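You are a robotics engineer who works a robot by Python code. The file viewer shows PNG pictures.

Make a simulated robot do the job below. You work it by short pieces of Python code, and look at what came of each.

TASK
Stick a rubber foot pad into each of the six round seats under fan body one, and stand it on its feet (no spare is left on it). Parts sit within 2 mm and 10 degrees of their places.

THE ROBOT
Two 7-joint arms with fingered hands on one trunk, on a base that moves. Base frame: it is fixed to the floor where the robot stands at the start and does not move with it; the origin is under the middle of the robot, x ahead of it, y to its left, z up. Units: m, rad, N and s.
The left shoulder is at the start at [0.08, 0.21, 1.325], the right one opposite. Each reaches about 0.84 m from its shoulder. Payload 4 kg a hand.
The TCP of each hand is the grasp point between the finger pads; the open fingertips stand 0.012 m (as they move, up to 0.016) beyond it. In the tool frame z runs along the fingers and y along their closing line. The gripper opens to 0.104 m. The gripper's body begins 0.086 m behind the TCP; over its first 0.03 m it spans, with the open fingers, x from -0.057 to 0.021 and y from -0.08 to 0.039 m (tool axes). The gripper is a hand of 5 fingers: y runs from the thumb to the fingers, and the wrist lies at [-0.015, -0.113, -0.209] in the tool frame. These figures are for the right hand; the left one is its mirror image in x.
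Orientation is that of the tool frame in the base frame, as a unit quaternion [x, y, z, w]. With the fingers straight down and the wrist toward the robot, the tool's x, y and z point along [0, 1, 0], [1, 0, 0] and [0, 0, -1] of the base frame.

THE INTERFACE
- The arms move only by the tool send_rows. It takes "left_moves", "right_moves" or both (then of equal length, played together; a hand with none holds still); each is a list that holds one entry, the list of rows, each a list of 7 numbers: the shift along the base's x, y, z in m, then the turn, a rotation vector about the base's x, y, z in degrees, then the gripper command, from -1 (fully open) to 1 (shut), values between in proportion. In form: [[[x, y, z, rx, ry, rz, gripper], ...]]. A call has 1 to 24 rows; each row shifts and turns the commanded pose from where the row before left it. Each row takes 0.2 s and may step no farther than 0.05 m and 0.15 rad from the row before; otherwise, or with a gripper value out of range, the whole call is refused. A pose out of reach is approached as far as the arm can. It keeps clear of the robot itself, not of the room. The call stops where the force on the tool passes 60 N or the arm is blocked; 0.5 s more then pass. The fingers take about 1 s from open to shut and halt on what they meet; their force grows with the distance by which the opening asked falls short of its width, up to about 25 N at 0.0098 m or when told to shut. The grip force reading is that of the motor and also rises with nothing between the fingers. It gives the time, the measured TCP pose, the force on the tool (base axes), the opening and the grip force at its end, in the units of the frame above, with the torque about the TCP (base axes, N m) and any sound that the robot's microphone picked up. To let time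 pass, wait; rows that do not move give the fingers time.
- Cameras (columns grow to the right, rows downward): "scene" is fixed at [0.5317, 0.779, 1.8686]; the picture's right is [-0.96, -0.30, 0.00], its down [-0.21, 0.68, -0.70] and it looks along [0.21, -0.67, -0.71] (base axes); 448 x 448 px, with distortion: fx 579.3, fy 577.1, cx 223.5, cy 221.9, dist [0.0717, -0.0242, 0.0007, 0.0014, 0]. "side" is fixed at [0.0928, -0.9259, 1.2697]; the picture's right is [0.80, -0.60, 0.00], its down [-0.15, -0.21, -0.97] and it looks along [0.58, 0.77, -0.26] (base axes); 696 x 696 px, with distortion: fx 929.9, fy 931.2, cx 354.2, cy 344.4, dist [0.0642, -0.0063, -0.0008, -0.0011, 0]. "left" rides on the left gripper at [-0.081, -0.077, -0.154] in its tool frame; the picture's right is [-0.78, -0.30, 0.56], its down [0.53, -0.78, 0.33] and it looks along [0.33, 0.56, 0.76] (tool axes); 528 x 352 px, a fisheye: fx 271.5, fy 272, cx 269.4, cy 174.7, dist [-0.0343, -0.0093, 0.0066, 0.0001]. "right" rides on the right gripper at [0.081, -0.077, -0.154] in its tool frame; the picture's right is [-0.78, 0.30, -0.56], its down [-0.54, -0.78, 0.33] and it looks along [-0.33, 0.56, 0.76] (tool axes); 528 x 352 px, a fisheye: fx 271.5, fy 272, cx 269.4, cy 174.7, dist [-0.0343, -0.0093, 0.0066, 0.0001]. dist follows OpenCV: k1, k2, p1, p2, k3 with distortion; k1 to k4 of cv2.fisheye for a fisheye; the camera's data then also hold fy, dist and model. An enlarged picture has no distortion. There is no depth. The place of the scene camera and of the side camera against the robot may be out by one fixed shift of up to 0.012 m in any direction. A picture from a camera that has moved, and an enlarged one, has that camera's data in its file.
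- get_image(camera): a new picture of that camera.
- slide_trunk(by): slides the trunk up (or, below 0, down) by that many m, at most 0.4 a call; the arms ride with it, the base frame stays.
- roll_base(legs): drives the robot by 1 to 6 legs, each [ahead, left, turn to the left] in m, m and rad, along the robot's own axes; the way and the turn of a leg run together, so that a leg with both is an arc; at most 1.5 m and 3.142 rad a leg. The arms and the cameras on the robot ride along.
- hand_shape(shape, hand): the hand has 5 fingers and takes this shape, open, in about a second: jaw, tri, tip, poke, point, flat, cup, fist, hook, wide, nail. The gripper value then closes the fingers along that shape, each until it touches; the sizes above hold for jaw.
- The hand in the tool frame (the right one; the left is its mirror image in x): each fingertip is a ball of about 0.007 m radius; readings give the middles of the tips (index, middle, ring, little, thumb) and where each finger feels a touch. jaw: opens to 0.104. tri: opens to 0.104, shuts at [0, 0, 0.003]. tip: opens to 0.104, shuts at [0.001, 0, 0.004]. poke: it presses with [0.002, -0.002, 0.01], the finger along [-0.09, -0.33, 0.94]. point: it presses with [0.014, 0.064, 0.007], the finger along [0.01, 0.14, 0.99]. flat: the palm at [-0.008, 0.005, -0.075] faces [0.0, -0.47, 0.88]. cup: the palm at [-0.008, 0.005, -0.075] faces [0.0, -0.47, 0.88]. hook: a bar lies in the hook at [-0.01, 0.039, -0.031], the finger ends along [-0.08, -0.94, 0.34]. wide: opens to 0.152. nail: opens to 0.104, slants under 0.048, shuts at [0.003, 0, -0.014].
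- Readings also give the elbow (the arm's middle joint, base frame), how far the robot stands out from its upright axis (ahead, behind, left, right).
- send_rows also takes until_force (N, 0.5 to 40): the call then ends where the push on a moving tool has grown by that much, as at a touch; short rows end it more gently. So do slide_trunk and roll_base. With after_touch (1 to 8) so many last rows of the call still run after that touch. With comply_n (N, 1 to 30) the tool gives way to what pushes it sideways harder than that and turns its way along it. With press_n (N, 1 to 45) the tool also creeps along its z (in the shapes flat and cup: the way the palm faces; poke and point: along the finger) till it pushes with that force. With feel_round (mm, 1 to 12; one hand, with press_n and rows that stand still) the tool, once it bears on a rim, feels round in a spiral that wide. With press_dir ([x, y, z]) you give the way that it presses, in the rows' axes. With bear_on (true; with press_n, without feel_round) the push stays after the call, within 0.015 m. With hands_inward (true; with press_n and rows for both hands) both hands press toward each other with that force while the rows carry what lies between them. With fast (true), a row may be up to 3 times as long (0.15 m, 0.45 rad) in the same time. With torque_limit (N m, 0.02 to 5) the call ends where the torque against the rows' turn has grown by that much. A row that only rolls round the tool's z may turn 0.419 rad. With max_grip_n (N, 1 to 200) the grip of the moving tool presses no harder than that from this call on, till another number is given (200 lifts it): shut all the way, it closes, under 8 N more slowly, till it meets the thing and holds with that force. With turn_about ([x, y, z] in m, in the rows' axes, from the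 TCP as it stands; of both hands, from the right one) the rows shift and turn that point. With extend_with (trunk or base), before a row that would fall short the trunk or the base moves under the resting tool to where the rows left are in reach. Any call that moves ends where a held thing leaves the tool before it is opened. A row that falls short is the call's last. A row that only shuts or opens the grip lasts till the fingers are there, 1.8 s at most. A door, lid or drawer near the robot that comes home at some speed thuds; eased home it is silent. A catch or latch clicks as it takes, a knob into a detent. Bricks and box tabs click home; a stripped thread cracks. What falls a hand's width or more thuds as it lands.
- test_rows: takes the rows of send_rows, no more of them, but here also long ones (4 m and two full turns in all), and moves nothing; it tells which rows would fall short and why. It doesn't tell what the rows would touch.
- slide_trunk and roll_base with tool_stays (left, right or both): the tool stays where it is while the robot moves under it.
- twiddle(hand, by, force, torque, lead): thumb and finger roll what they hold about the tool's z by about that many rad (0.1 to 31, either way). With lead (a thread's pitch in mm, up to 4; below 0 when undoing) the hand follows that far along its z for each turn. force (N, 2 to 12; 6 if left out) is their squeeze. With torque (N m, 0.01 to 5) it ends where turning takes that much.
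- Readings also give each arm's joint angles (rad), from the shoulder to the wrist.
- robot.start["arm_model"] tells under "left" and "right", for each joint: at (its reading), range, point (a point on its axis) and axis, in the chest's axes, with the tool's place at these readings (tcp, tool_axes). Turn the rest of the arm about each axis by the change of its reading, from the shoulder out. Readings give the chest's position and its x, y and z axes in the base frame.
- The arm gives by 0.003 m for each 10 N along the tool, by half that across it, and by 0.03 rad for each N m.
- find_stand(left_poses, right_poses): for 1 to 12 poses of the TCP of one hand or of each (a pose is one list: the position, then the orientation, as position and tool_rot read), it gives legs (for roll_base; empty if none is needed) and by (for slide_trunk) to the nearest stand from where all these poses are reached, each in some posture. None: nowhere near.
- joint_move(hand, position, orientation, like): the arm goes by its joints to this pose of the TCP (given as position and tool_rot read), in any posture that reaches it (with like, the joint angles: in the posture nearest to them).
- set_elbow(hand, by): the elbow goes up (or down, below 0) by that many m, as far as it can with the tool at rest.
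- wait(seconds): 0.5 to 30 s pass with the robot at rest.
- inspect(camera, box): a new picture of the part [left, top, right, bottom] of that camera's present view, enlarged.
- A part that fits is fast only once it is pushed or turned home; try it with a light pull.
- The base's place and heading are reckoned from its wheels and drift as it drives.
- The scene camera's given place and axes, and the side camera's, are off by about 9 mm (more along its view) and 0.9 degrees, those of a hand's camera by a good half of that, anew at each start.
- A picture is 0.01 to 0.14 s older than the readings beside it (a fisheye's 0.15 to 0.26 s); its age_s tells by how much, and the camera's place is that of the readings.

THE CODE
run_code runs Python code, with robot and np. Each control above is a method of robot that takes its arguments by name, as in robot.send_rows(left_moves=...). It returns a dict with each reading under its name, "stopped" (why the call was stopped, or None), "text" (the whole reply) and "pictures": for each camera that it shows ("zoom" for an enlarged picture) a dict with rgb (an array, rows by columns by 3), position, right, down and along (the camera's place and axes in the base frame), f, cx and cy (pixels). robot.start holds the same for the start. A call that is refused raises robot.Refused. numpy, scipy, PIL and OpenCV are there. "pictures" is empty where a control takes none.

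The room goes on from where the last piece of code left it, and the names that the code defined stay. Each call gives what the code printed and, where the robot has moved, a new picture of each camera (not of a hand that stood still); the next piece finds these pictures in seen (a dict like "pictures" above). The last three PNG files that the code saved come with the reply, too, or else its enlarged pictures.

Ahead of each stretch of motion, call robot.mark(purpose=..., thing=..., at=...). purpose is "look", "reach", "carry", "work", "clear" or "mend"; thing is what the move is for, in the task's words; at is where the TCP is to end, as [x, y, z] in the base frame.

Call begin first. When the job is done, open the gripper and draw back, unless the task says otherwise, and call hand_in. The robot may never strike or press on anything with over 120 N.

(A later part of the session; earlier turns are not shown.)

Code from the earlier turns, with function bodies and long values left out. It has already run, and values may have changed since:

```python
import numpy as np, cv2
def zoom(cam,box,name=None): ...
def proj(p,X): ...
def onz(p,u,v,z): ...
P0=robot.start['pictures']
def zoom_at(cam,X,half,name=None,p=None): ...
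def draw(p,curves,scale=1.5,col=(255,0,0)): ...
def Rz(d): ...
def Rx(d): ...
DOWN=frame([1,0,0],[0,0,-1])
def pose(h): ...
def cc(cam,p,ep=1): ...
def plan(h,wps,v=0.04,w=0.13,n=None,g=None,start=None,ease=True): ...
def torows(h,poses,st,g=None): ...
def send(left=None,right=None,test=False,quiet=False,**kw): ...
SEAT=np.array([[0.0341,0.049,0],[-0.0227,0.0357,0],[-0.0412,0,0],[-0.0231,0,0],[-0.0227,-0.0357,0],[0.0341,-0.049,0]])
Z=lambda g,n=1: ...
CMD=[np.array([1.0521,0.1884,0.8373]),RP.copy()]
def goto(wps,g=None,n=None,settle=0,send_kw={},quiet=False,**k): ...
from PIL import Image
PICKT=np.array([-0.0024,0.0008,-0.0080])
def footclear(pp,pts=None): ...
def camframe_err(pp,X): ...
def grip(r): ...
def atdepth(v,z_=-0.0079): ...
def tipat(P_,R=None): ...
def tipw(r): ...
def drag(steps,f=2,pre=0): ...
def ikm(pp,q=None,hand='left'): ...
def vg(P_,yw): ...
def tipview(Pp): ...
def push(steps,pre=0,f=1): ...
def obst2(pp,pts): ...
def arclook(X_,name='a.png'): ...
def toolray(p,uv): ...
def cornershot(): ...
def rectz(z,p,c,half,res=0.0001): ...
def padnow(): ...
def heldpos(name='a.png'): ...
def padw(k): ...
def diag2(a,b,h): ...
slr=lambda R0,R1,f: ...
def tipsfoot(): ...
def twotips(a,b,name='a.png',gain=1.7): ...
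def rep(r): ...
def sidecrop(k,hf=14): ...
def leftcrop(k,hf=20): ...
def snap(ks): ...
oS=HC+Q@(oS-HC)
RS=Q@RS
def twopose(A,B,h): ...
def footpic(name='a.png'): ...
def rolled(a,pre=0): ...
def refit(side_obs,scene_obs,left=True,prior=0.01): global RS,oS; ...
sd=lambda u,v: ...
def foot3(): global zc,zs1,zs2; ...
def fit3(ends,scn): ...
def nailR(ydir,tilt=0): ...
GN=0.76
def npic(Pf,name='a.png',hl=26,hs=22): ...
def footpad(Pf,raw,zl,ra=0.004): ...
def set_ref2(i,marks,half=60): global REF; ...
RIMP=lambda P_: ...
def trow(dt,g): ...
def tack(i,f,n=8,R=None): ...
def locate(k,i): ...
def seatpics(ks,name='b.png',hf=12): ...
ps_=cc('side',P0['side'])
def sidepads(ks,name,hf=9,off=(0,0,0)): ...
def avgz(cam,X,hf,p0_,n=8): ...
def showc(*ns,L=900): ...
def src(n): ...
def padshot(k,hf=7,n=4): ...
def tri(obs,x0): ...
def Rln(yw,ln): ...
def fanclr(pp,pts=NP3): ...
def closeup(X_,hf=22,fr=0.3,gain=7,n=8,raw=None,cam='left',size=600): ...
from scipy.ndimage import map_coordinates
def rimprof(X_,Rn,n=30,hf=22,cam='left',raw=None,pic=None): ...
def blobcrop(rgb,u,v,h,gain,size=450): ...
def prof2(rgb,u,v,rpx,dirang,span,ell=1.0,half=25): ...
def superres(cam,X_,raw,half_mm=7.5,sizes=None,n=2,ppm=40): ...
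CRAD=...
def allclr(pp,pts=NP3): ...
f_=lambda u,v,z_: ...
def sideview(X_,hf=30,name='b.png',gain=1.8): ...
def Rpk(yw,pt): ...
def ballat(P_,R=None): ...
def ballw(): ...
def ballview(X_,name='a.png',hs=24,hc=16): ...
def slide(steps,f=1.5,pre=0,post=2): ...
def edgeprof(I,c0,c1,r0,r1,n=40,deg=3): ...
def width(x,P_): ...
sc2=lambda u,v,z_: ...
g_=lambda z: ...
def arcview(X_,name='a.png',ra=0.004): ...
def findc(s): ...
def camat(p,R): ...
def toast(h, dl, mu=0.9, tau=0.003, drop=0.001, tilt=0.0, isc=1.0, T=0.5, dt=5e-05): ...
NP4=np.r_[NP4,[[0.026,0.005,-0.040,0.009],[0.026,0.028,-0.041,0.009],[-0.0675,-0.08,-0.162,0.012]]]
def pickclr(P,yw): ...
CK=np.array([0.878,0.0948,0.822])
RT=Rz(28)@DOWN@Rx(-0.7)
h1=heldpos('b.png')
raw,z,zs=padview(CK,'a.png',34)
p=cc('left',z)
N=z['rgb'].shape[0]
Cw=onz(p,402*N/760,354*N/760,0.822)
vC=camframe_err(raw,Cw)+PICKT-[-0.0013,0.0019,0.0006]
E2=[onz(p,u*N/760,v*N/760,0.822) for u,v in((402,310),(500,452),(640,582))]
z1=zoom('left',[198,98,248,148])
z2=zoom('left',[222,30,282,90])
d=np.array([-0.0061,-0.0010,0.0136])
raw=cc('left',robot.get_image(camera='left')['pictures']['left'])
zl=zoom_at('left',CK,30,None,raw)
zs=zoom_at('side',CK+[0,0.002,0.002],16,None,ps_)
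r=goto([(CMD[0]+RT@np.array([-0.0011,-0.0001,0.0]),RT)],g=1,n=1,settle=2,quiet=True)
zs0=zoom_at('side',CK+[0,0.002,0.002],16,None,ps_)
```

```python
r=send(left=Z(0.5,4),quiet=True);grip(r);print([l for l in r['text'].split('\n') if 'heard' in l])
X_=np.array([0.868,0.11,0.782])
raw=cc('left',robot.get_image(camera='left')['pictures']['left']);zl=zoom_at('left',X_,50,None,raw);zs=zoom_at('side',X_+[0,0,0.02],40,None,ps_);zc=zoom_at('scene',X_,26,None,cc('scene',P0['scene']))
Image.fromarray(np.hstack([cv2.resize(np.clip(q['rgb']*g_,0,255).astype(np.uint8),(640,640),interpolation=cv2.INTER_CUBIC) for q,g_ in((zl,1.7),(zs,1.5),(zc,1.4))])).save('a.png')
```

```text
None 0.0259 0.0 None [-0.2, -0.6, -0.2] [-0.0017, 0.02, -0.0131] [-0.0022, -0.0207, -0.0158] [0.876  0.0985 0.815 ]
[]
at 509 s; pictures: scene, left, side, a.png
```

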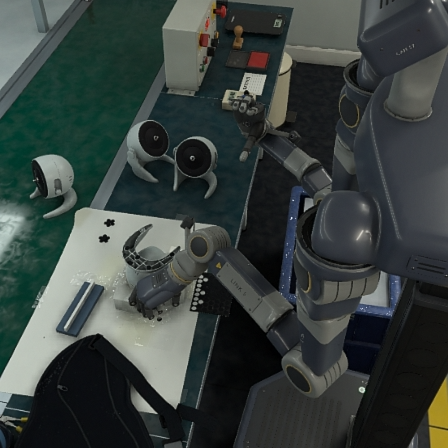

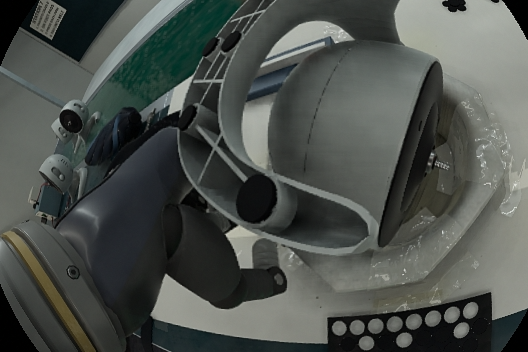

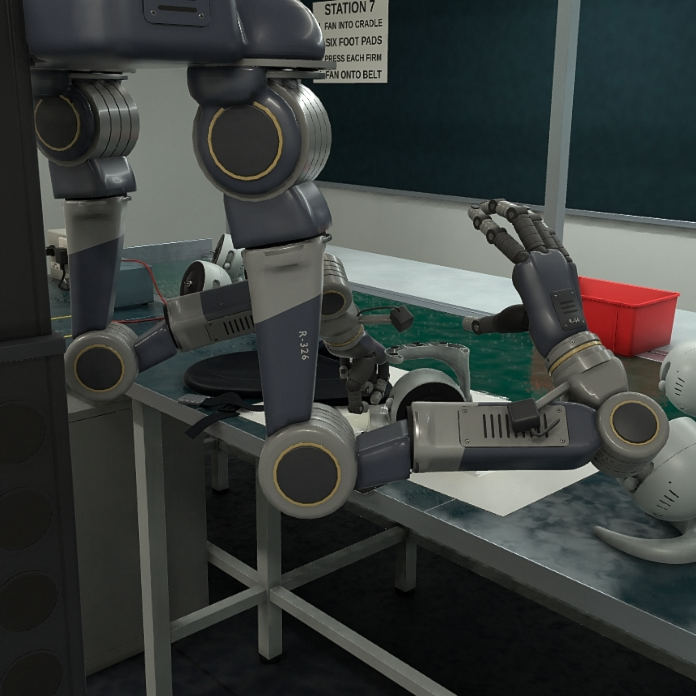

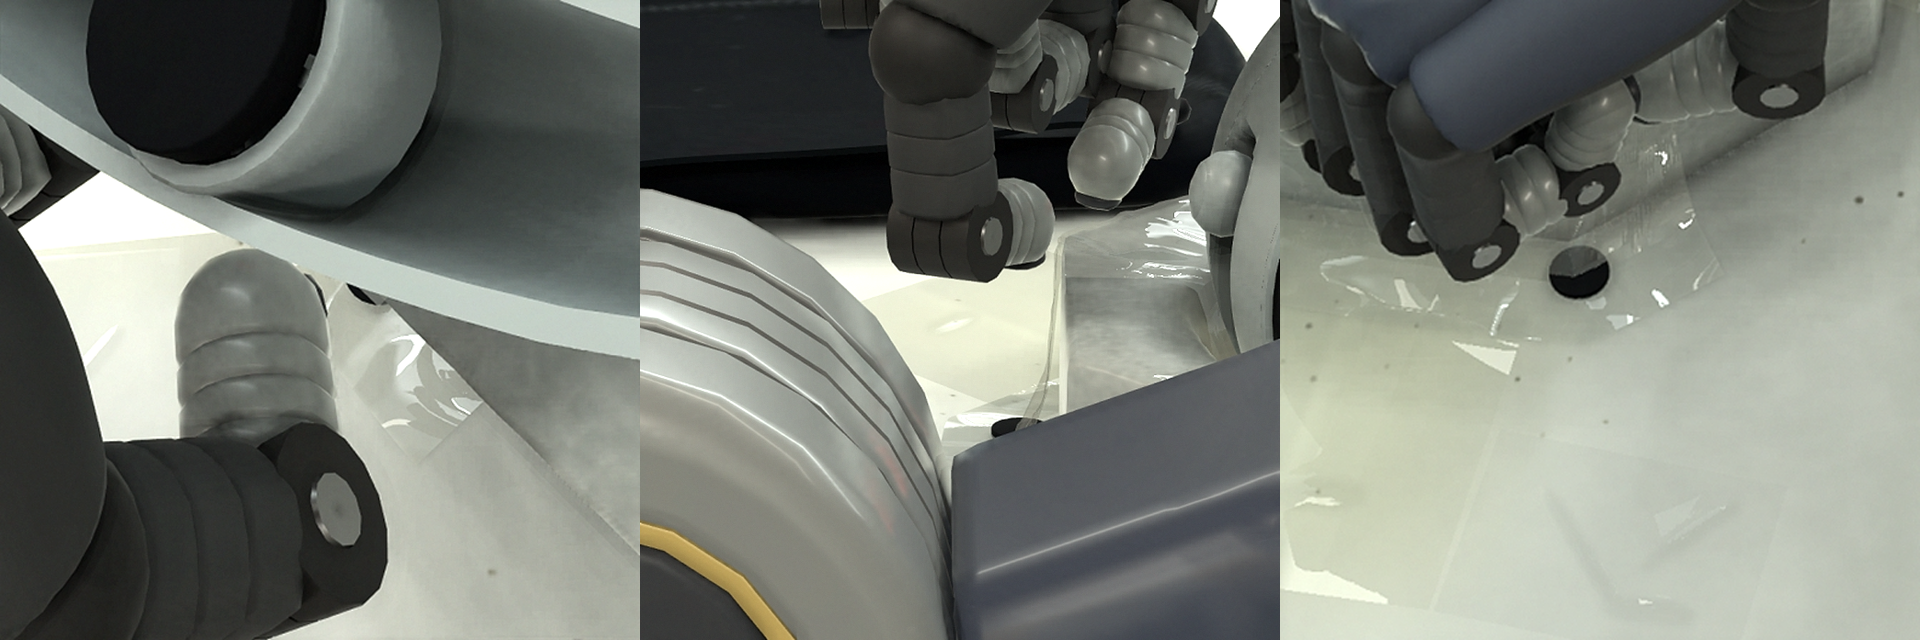

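```python
pc=cc('scene',zc);N=zc['rgb'].shape[0];X_=onz(pc,(1579-1280)*N/640,273*N/640,0.782)
zc2=zoom_at('scene',X_,12,None,cc('scene',P0['scene']));p2=cc('scene',zc2)
I=superres('scene',X_,cc('scene',P0['scene']),half_mm=16,sizes=[30,34,38,42],n=4,ppm=28);a=np.clip((I-2)*1.7,0,255).astype(np.uint8)
I2=superres('side',X_,ps_,half_mm=10,sizes=[40,44,48,52,56],n=3,ppm=44.8);b=np.clip((I2-2)*4,0,255).astype(np.uint8)
Image.fromarray(np.hstack([a[:896,:896],b[:896,:896]])).save('a.png')
Cb=onz(pc,(1563-1280)*N/640,241*N/640,0.781);print(X_,Cb,X_-Cb)
for yw in range(-10,70,10):
    for dx in(0.0008,-0.002):
        R=Rz(yw)@DOWN;pp=(X_-R@np.array([dx,0,-0.0079]),R);A=pp[0]+NP4[:,:3]@R.T
        dc=np.array([-cv2.pointPolygonTest(CRAD*1000,(float(q[0]*1e3),float(q[1]*1e3)),True) for q in A])-NP4[:,3]*1e3
        print(yw,dx,allclr(pp,NP4),np.round(dc[[0,1,2,3,21]],1))
```

```text
[0.8751 0.1009 0.782 ] [0.8807 0.0946 0.781 ] [-0.0056  0.0063  0.001 ]
-10 0.0008 {'foot': 28, 'head': 2, 'knob': 42, 'cradle': -10, 'bench': 0} [ -7.5   8.5 -13.9  28.5  31.6]
-10 -0.002 {'foot': 30, 'head': 5, 'knob': 45, 'cradle': -10, 'bench': 0} [ -4.8   9.7 -11.2  29.7  32.7]
0 0.0008 {'foot': 28, 'head': 9, 'knob': 42, 'cradle': -8, 'bench': 0} [-5.3  6.8 -8.1 24.9 27.7]
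0 -0.002 {'foot': 30, 'head': 11, 'knob': 45, 'cradle': -5, 'bench': 0} [-2.5  8.4 -5.3 26.4 29.3]
10 0.0008 {'foot': 28, 'head': 16, 'knob': 37, 'cradle': -2, 'bench': 0} [-2.9  4.8 -2.2 20.3 22.9]
10 -0.002 {'foot': 29, 'head': 18, 'knob': 39, 'cradle': 0, 'bench': 0} [-0.2  6.8  0.6 22.3 24.8]
20 0.0008 {'foot': 13, 'head': 21, 'knob': 31, 'cradle': 0, 'bench': 0} [-0.5  2.7  3.7 15.  17.1]
20 -0.002 {'foot': 13, 'head': 24, 'knob': 33, 'cradle': 2, 'bench': 0} [ 2.2  4.9  6.4 17.2 19.4]
30 0.0008 {'foot': 1, 'head': 22, 'knob': 25, 'cradle': 0, 'bench': 0} [ 1.9  0.3  9.5  9.  10.6]
30 -0.002 {'foot': 1, 'head': 25, 'knob': 27, 'cradle': 2, 'bench': 0} [ 4.5  2.8 12.  11.5 13.2]
40 0.0008 {'foot': 0, 'head': 17, 'knob': 19, 'cradle': -2, 'bench': 0} [ 4.3 -2.1 14.8  2.6  3.7]
40 -0.002 {'foot': 0, 'head': 19, 'knob': 21, 'cradle': 0, 'bench': 0} [ 6.6  0.6 17.1  5.3  6.4]
50 0.0008 {'foot': 1, 'head': 11, 'knob': 12, 'cradle': -4, 'bench': 0} [ 6.4 -4.6 19.7 -4.  -3.6]
50 -0.002 {'foot': 2, 'head': 13, 'knob': 14, 'cradle': -1, 'bench': 0} [ 8.4 -1.8 21.7 -1.2 -0.8]
60 0.0008 {'foot': 0, 'head': 5, 'knob': 5, 'cradle': -10, 'bench': 0} [  8.4  -7.   23.9 -10.6 -10.9]
60 -0.002 {'foot': 2, 'head': 7, 'knob': 7, 'cradle': -8, 'bench': 0} [10.  -4.2 25.5 -7.8 -8.1]
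at 509 s; pictures: a.png
```

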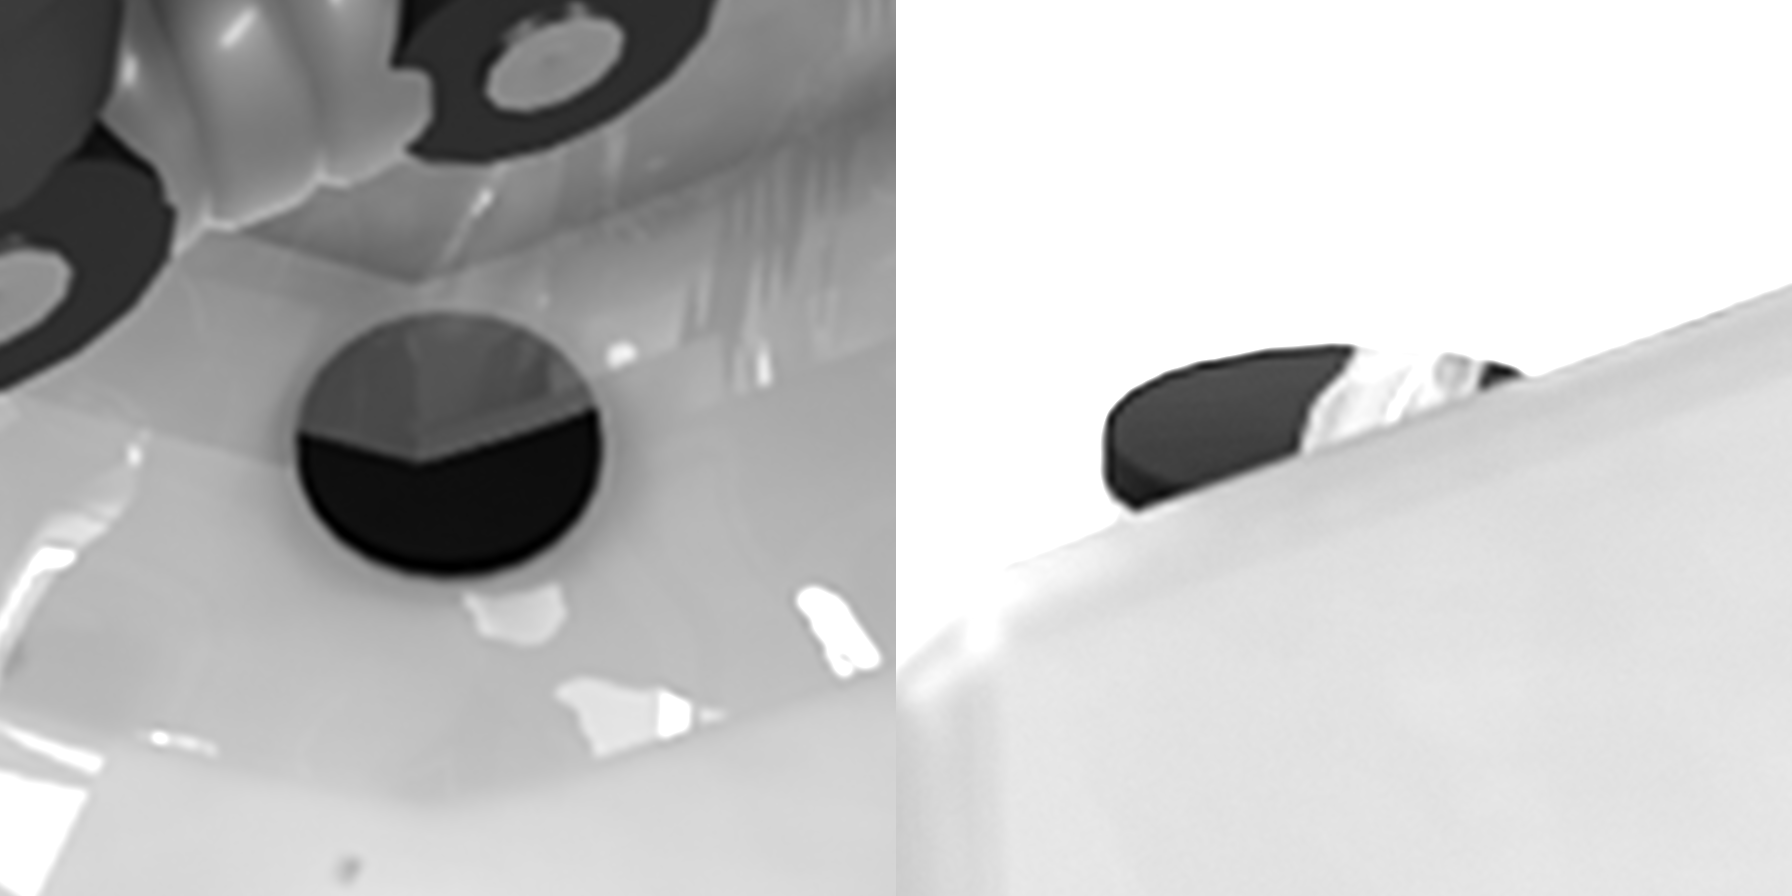

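```python
heldW=CMD[0]+RT@np.array([-0.0023,-0.0016,-0.0082]);corn=heldW-RT[:,0]*0.0018;PQ=np.array([corn[0]-0.0056,corn[1]+0.0063,0.782]);print(CMD[0],corn,PQ)
for yw,ln in((26,0),(28,0),(30,0),(30,2),(32,2),(32,3)):
    R=Rln(yw,ln)@Rx(-1.0);pp=(PQ-R@np.array([0.0005,0.0002,-0.0079]),R);print(yw,ln,np.round(footclear(pp,NP4)[[10,11,12,13,14,24]]*1e3,1),allclr(pp,NP4))
# the camera's housing, from the side view
pl_,Rl=pose('left');Xc=pl_+Rl@np.array([-0.085,-0.084,-0.163]);zs=zoom_at('side',Xc+[0,0,-0.02],45,None,ps_);p=cc('side',zs);q=dict(p);q['rgb']=np.clip(zs['rgb']*1.7,0,255).astype(np.uint8)
d=(Xc-p['position'])/np.linalg.norm(Xc-p['position']);e1=np.cross(d,[0,0,1]);e1/=np.linalg.norm(e1);e2=np.cross(d,e1)
a=draw(q,[Xc+0.02*np.array([np.cos(t)*e1+np.sin(t)*e2 for t in np.linspace(0,6.28,60)]),Xc[None]],scale=900/zs['rgb'].shape[0])
zc=zoom_at('scene',Xc+[0.005,0,-0.02],24,None,cc('scene',P0['scene']));p=cc('scene',zc);q=dict(p);q['rgb']=np.clip(zc['rgb']*1.7,0,255).astype(np.uint8)
d=(Xc-p['position'])/np.linalg.norm(Xc-p['position']);e1=np.cross(d,[0,0,1]);e1/=np.linalg.norm(e1);e2=np.cross(d,e1)
b=draw(q,[Xc+0.02*np.array([np.cos(t)*e1+np.sin(t)*e2 for t in np.linspace(0,6.28,60)]),Xc[None]],scale=900/zc['rgb'].shape[0])
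Image.fromarray(np.hstack([a[:899,:899],b[:899,:899]])).save('a.png')
```

```text
[0.8768 0.0983 0.8147] [0.8772 0.0939 0.8229] [0.8716 0.1002 0.782 ]
26 0 [31.8 35.4 48.3 10.8 24.2 17.6] {'foot': 10, 'head': 24, 'knob': 29, 'cradle': 0, 'bench': 0}
28 0 [30.8 33.7 46.2  8.2 21.2 14.6] {'foot': 8, 'head': 25, 'knob': 27, 'cradle': 1, 'bench': 0}
30 0 [29.7 32.  44.   6.  18.3 11.7] {'foot': 5, 'head': 25, 'knob': 26, 'cradle': 1, 'bench': 0}
30 2 [33.1 36.  48.3  7.  22.4 14.8] {'foot': 6, 'head': 27, 'knob': 28, 'cradle': 1, 'bench': 0}
32 2 [32.1 34.3 46.1  4.7 19.6 12. ] {'foot': 4, 'head': 26, 'knob': 27, 'cradle': 2, 'bench': 0}
32 3 [33.8 36.4 48.3  5.5 21.6 13.8] {'foot': 5, 'head': 27, 'knob': 28, 'cradle': 2, 'bench': 0}
at 509 s; pictures: a.png
```

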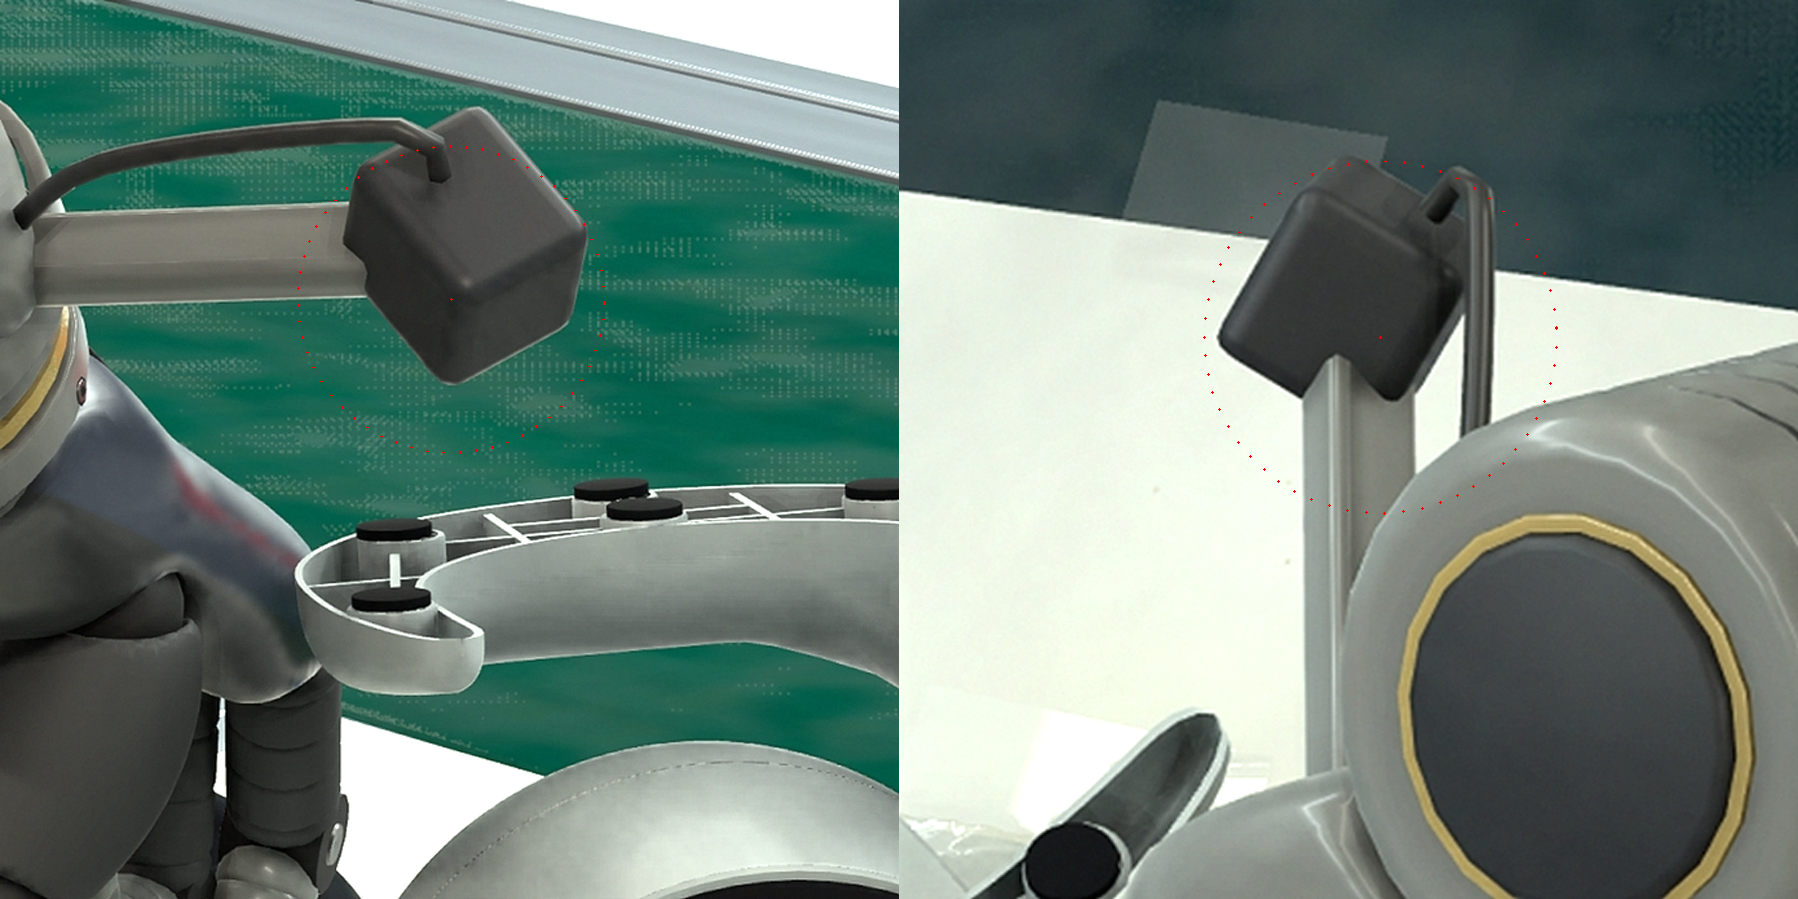

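```python
RQ=Rz(31)@DOWN@Rx(-0.8);tQ=PQ-RQ@np.array([0.0005,0.0002,-0.0079]);u=RQ[:,0]
robot.mark(purpose='reach',thing='rubber foot pad',at=[float(a) for a in tQ])
wps=[(np.r_[(tQ+u*0.005)[:2],0.812],RQ),(np.r_[(tQ+u*0.005)[:2],0.790],RQ),(np.r_[(tQ+u*0.003)[:2],0.7775],RQ)]
poses,_=plan('left',wps,start=tuple(CMD),v=0.011,w=0.1);print(len(poses),[min(allclr(q,NP4).values()) for q in poses])
r=goto(wps,g=[0.5,0.6]+[GN]*(len(poses)-2),v=0.011,w=0.1,settle=3,quiet=True);grip(r)
def qview(name='a.png'):
    raw=cc('left',robot.get_image(camera='left')['pictures']['left']);zl=zoom_at('left',PQ,30,None,raw);zs=zoom_at('side',PQ+[0,0,0.008],18,None,ps_);zc=zoom_at('scene',PQ,13,None,cc('scene',P0['scene']))
    Image.fromarray(np.hstack([cv2.resize(np.clip(q['rgb']*g_,0,255).astype(np.uint8),(640,640),interpolation=cv2.INTER_CUBIC) for q,g_ in((zl,2.0),(zs,1.8),(zc,1.7))])).save(name);return raw,zl,zs,zc
raw,zl,zs,zc=qview()
```

```text
6 [4, 6, 6, 6, 5, 2]
None 0.0124 0.1 None [-0.8, 0.5, 1.3] [-0.0031, 0.0139, -0.0134] [-0.0023, -0.0145, -0.0146] [0.8709 0.102  0.7764]
at 511 s; pictures: scene, left, side, a.png
```

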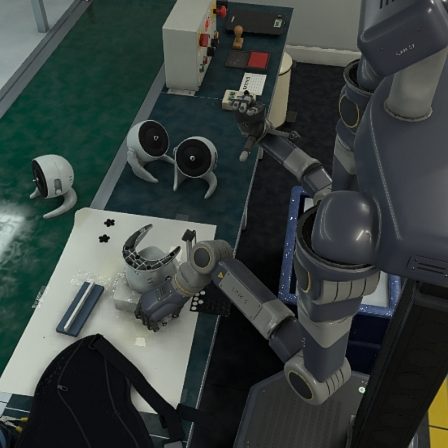

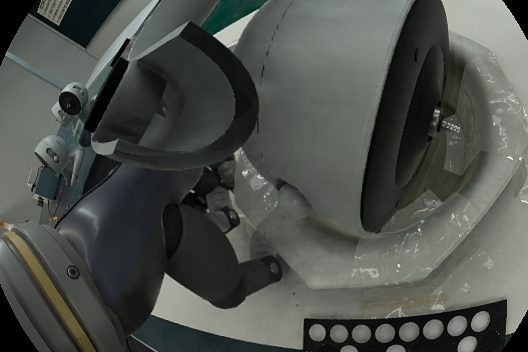

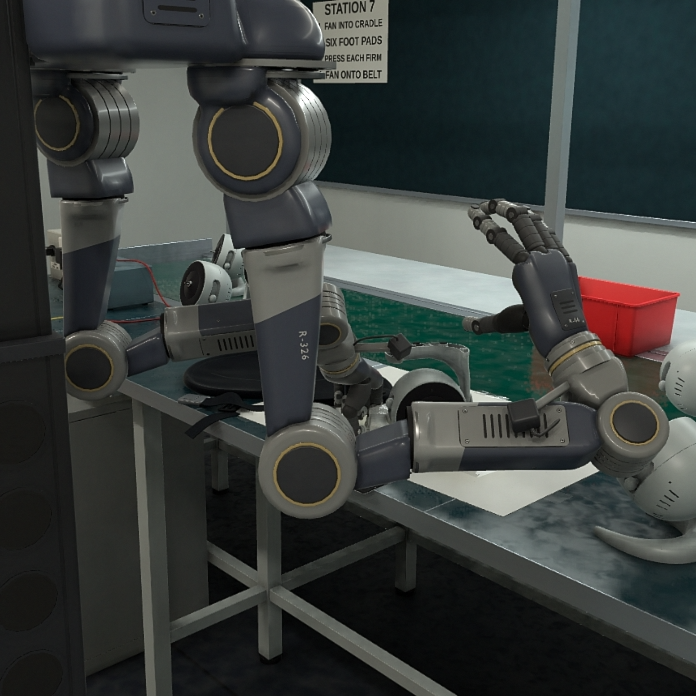

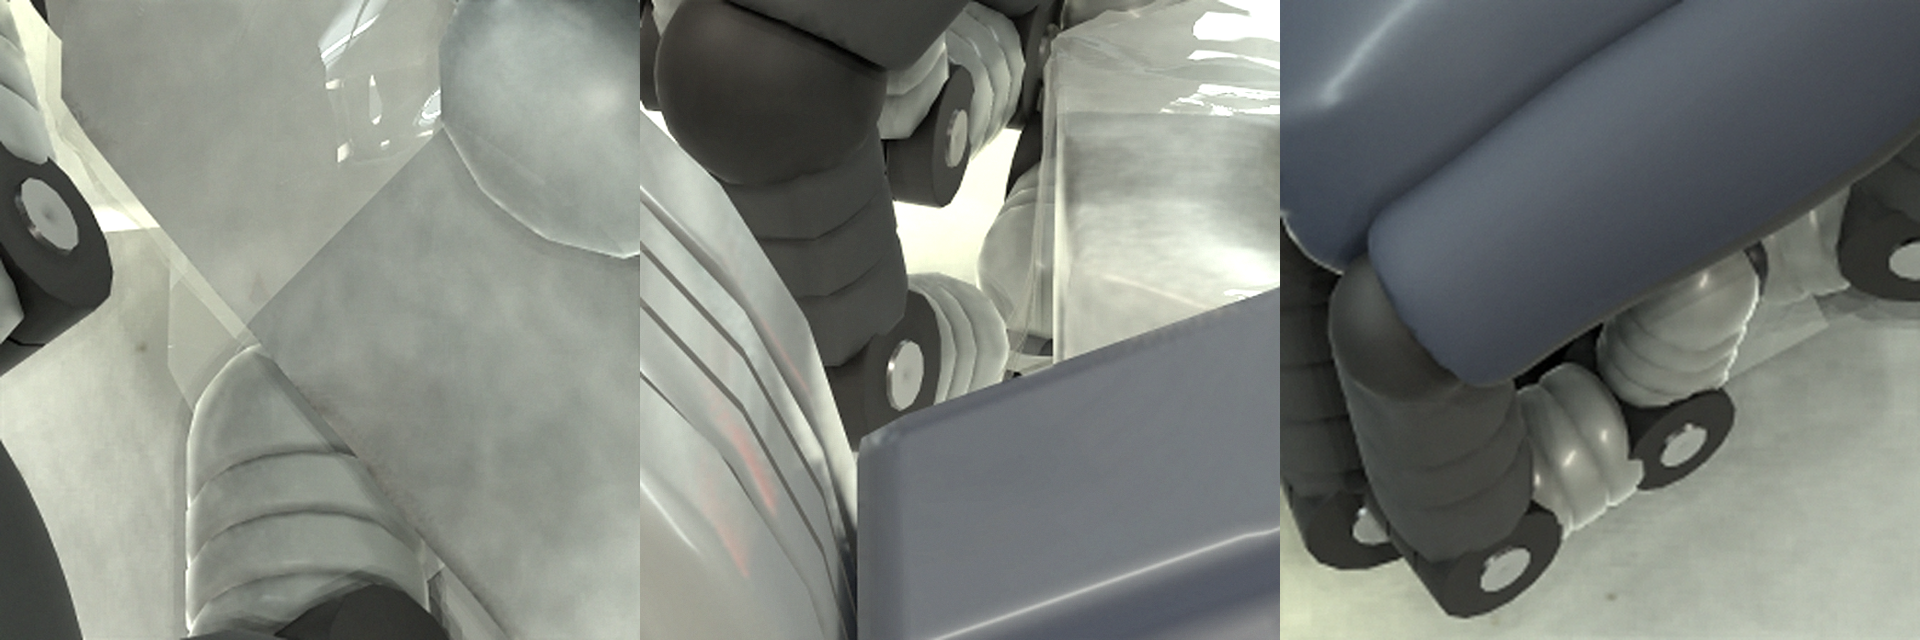

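```python
def recttop(p,c,half,res=0.0001,z_=0.781):
    a=np.arange(-half,half,res);A,B=np.meshgrid(a,a);uv=proj(p,np.c_[c[0]-B.ravel(),c[1]-A.ravel(),np.full(A.size,z_)])
    return map_coordinates(p['rgb'].astype(np.float32).mean(2),[uv[:,1],uv[:,0]],order=1,cval=0).reshape(A.shape)
pcS=pc;cM=np.array([0.855,0.10]);IS=recttop(pcS,cM,0.045)
rawL=cc('left',robot.get_image(camera='left')['pictures']['left']);zL=zoom('left',[205,195,325,315]);pL=cc('left',zL);IL=recttop(pL,cM,0.045)
nm=lambda I:np.clip((I-cv2.GaussianBlur(I,(0,0),25))*7+128,0,255).astype(np.uint8)
Image.fromarray(np.hstack([nm(IS),nm(IL)])).save('a.png')
zs=zoom('side',[375,322,425,372]);zc=zoom('scene',[165,220,205,260])
Image.fromarray(np.hstack([cv2.resize(np.clip(q['rgb']*1.7,0,255).astype(np.uint8),(750,750),interpolation=cv2.INTER_CUBIC) for q in(zs,zc)])).save('b.png')
```

```text
at 511 s; pictures: a.png, b.png
```

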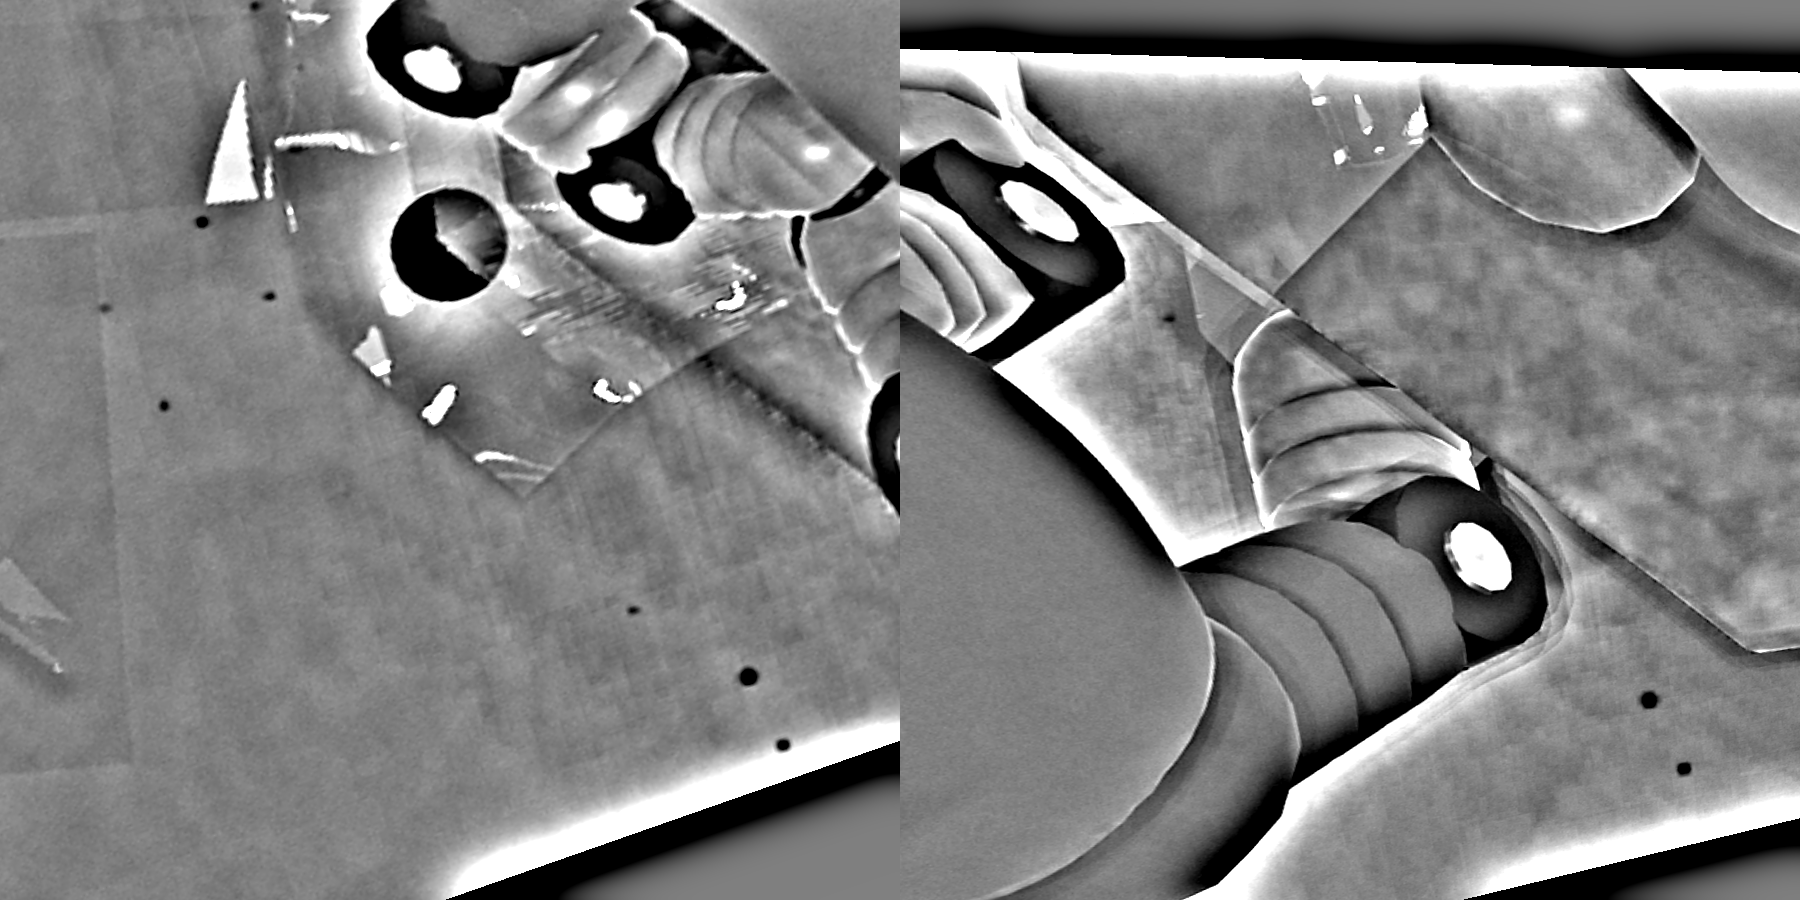

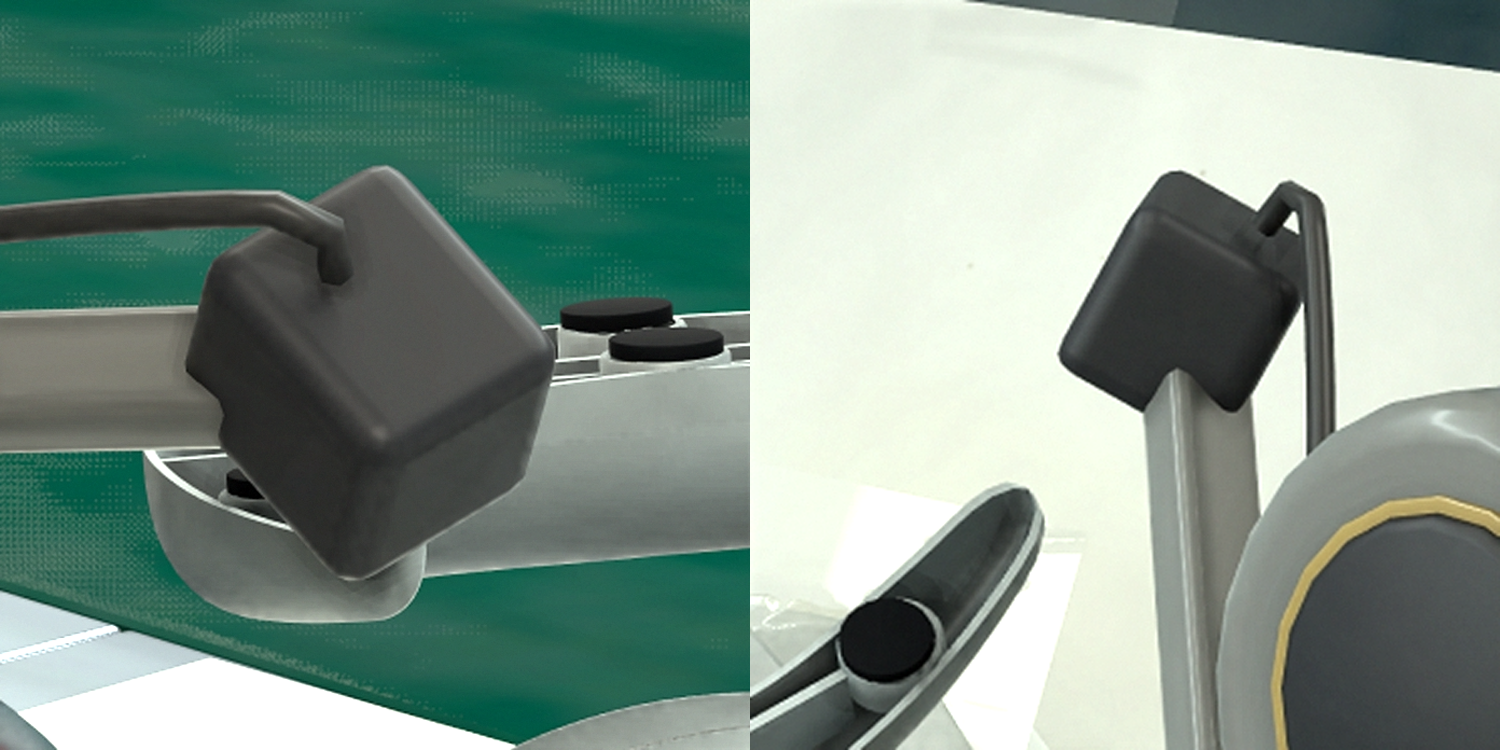

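```python
def blob(I,u,v,w=14):
    J=cv2.GaussianBlur(I,(0,0),1.5)[v-w:v+w+1,u-w:u+w+1];J=np.clip(np.median(J)-J,0,None);J=np.clip(J-J.max()*0.4,0,None);a=np.arange(-w,w+1);return np.array([u+(J.sum(0)@a)/J.sum(),v+(J.sum(1)@a)/J.sum()])
SPK=np.array([blob(IS,*q) for q in((269,296),(749,677),(783,745))]);PADS=np.array([445.0,246.5])
def hidden():
    rawL=cc('left',robot.get_image(camera='left')['pictures']['left']);zL=zoom('left',[205,195,325,315]);IL=recttop(cc('left',zL),cM,0.045)
    best=max(((-sum(cv2.GaussianBlur(IL,(0,0),3)[int(q[1])+b,int(q[0])+a] for q in SPK[1:])),a,b) for a in range(-30,31,2) for b in range(-10,50,2))
    Q=np.array([blob(IL,int(q[0])+best[1],int(q[1])+best[2]) for q in SPK]);D=Q-SPK;d=0.7*D[0]+0.15*(D[1]+D[2]);print(np.round(D,1).tolist())
    u,v=PADS+d;Xs=np.array([cM[0]+0.045-v*1e-4,cM[1]+0.045-u*1e-4,0.782]);vv=camframe_err(rawL,Xs)+PICKT-[-0.0013,0.0019,0.0006]
    print(np.round(Xs,4),'pad in tool',np.round(vv*1e3,1),'at nail depth',np.round(atdepth(vv)*1e3,1));return vv
v=hidden()
```

```text
[[0.5, 22.4], [0.7, 23.4], [0.7, 23.3]]
[0.8731 0.1004 0.782 ] pad in tool [-1.5  0.4 -5.5] at nail depth [-2.8 -0.8 -7.9]
at 511 s; pictures: 2583_zoom.png
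```

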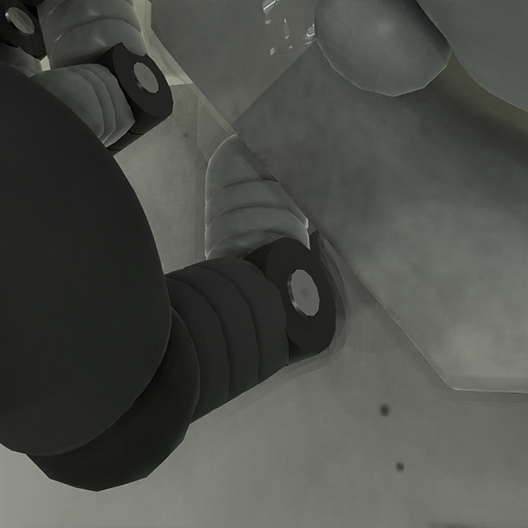

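```python
d=RQ@np.array([-0.0018,0.0003,0.0]);d[2]=-0.002
r=goto([(CMD[0]+d,RQ)],g=GN,n=2,settle=1,quiet=True)
r=send(left=Z(GN,7),press_n=3.5,bear_on=True,quiet=True);print(r['stopped'],r['left_mean force'],r.get('left_touch'),r['left_fingertips'][0],r['left_fingertips'][4],pose('left')[0])
v=hidden();raw,zl,zs,zc=qview()
```

```text
None [-0.19, 0.36, 3.06] [[-0.0074, 0.0092, -0.0069], None, None, None, [-0.0016, -0.0146, -0.0073]] [-0.0029, 0.0131, -0.013] [-0.003, -0.0136, -0.0147] [0.8731 0.1006 0.7731]
[[2.3, 2.6], [1.9, 7.5], [1.6, 7.3]]
[0.8749 0.1003 0.782 ] pad in tool [ 0.1  0.5 -8.6] at nail depth [ 0.5  0.9 -7.9]
at 513 s; pictures: scene, left, side, a.png
```

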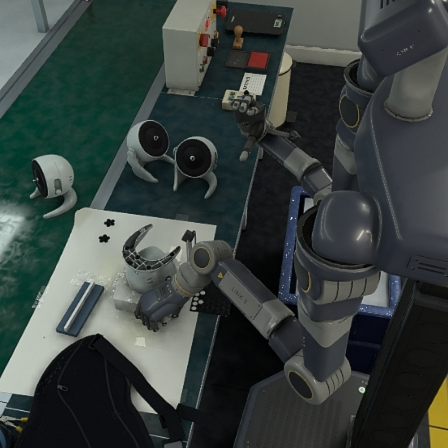

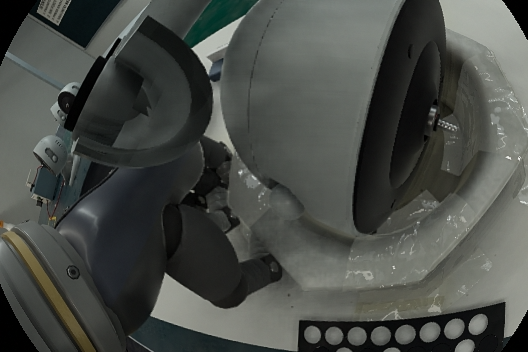

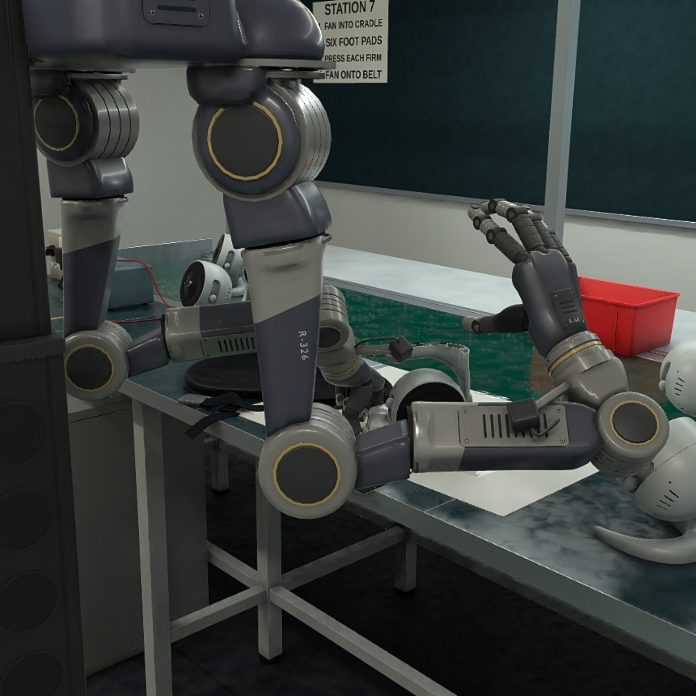

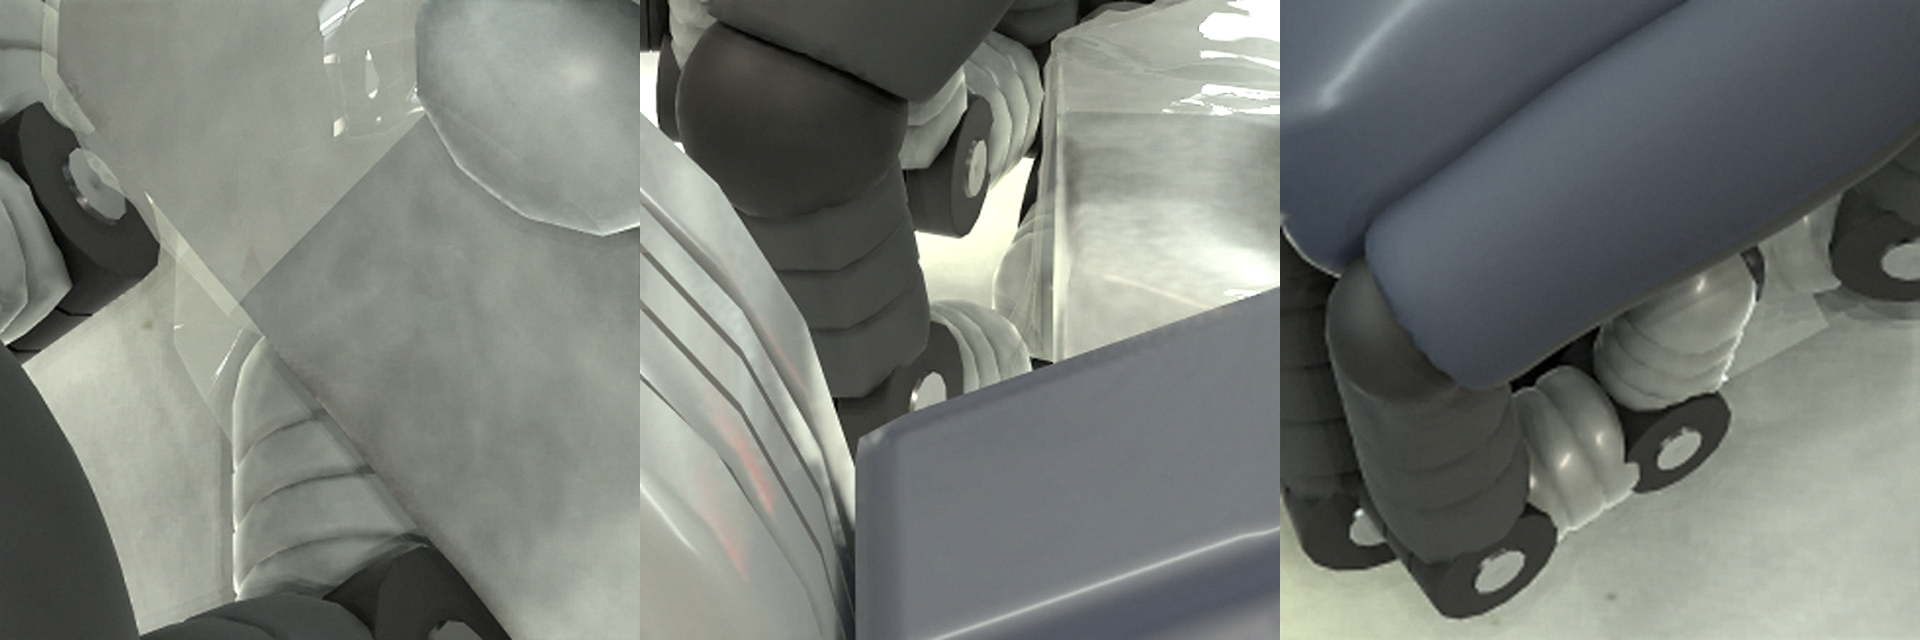

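```python
r=send(left=Z(GN,2),press_n=3.8,bear_on=True,quiet=True);print(r['left_mean force'],r.get('left_touch'))
r=send(left=Z(1.0,7),max_grip_n=5,press_n=3.5,quiet=True);grip(r)
```

```text
[0.01, -0.04, 3.89] [[-0.0068, 0.0088, -0.0074], None, None, None, [-0.0017, -0.0144, -0.007]]
None 0.006 5.1 [[-0.0037, 0.0073, -0.0066], None, None, None, [-0.0014, -0.007, -0.008]] [0.5, 1.3, 3.2] [-0.0042, 0.0087, -0.0137] [-0.0033, -0.0121, -0.0151] [0.8734 0.1018 0.7726]
at 516 s; pictures: scene, left, side
```

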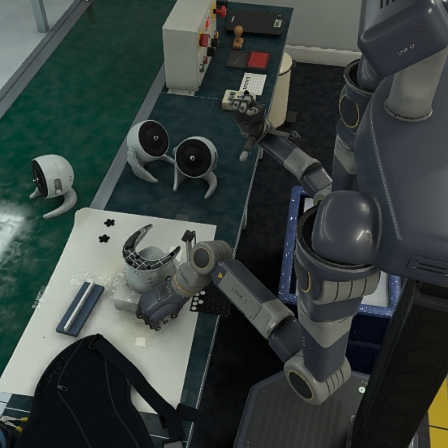

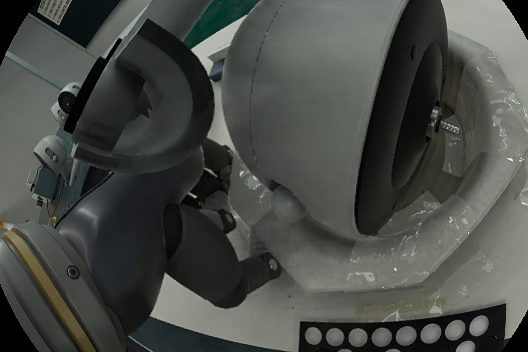

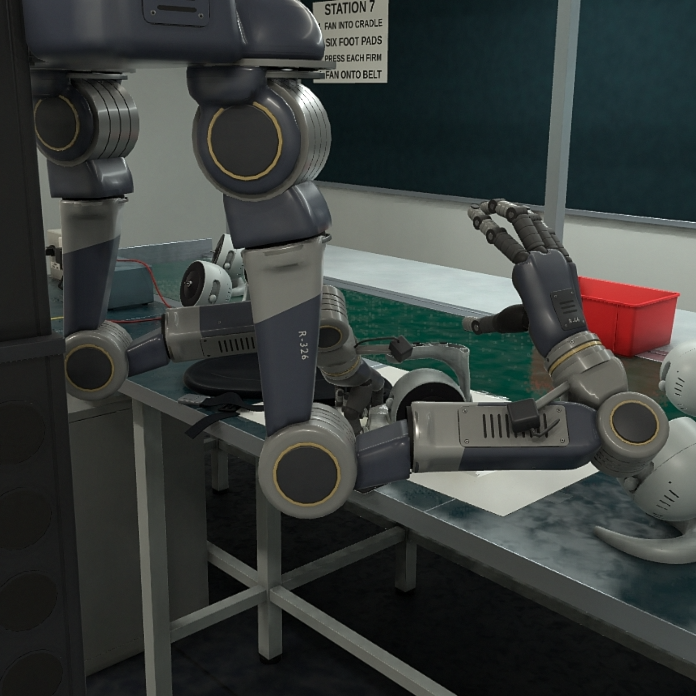

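```python
CMD[0],CMD[1]=pose('left')[0].copy(),RQ;U=np.array([-0.85,0.5,0])
robot.mark(purpose='carry',thing='rubber foot pad',at=[float(a) for a in oS+RS@(SEAT[5]+[0,0,0.006])])
poses=[(CMD[0]+U*e+[0,0,d],RQ) for d,e in((0.0015,0.0003),(0.0035,0.0012),(0.0075,0.0035),(0.014,0.007),(0.022,0.012),(0.030,0.016))]
print([allclr(q,NP4) for q in poses[::2]])
r=send(left=torows('left',poses,tuple(CMD),1)+Z(1,3),quiet=True,max_grip_n=5);CMD[0],CMD[1]=poses[-1];grip(r)
h1=heldpos()
pl_,Rl=pose('left');Xh=pl_+Rl@h1
I=superres('side',Xh,ps_,half_mm=10,sizes=[40,44,48,52,56],n=2,ppm=44);Image.fromarray(np.clip((I-3)*4,0,255).astype(np.uint8)).save('b.png')
```

```text
[{'foot': 2, 'head': 25, 'knob': 27, 'cradle': 3, 'bench': 0}, {'foot': 6, 'head': 29, 'knob': 30, 'cradle': 5, 'bench': 5}, {'foot': 20, 'head': 40, 'knob': 41, 'cradle': 10, 'bench': 19}]
None 0.0058 3.0 [[-0.0011, 0.0029, -0.0074], None, None, None, [-0.0002, -0.0077, -0.0076]] [0.8, -0.6, 0.4] [-0.0042, 0.0087, -0.0137] [-0.0034, -0.0128, -0.0149] [0.8587 0.1084 0.8032]
held pad score 0.38 tool xy mm [-0.08 -1.64]
at 518 s; pictures: scene, left, side, a.png, b.png
```

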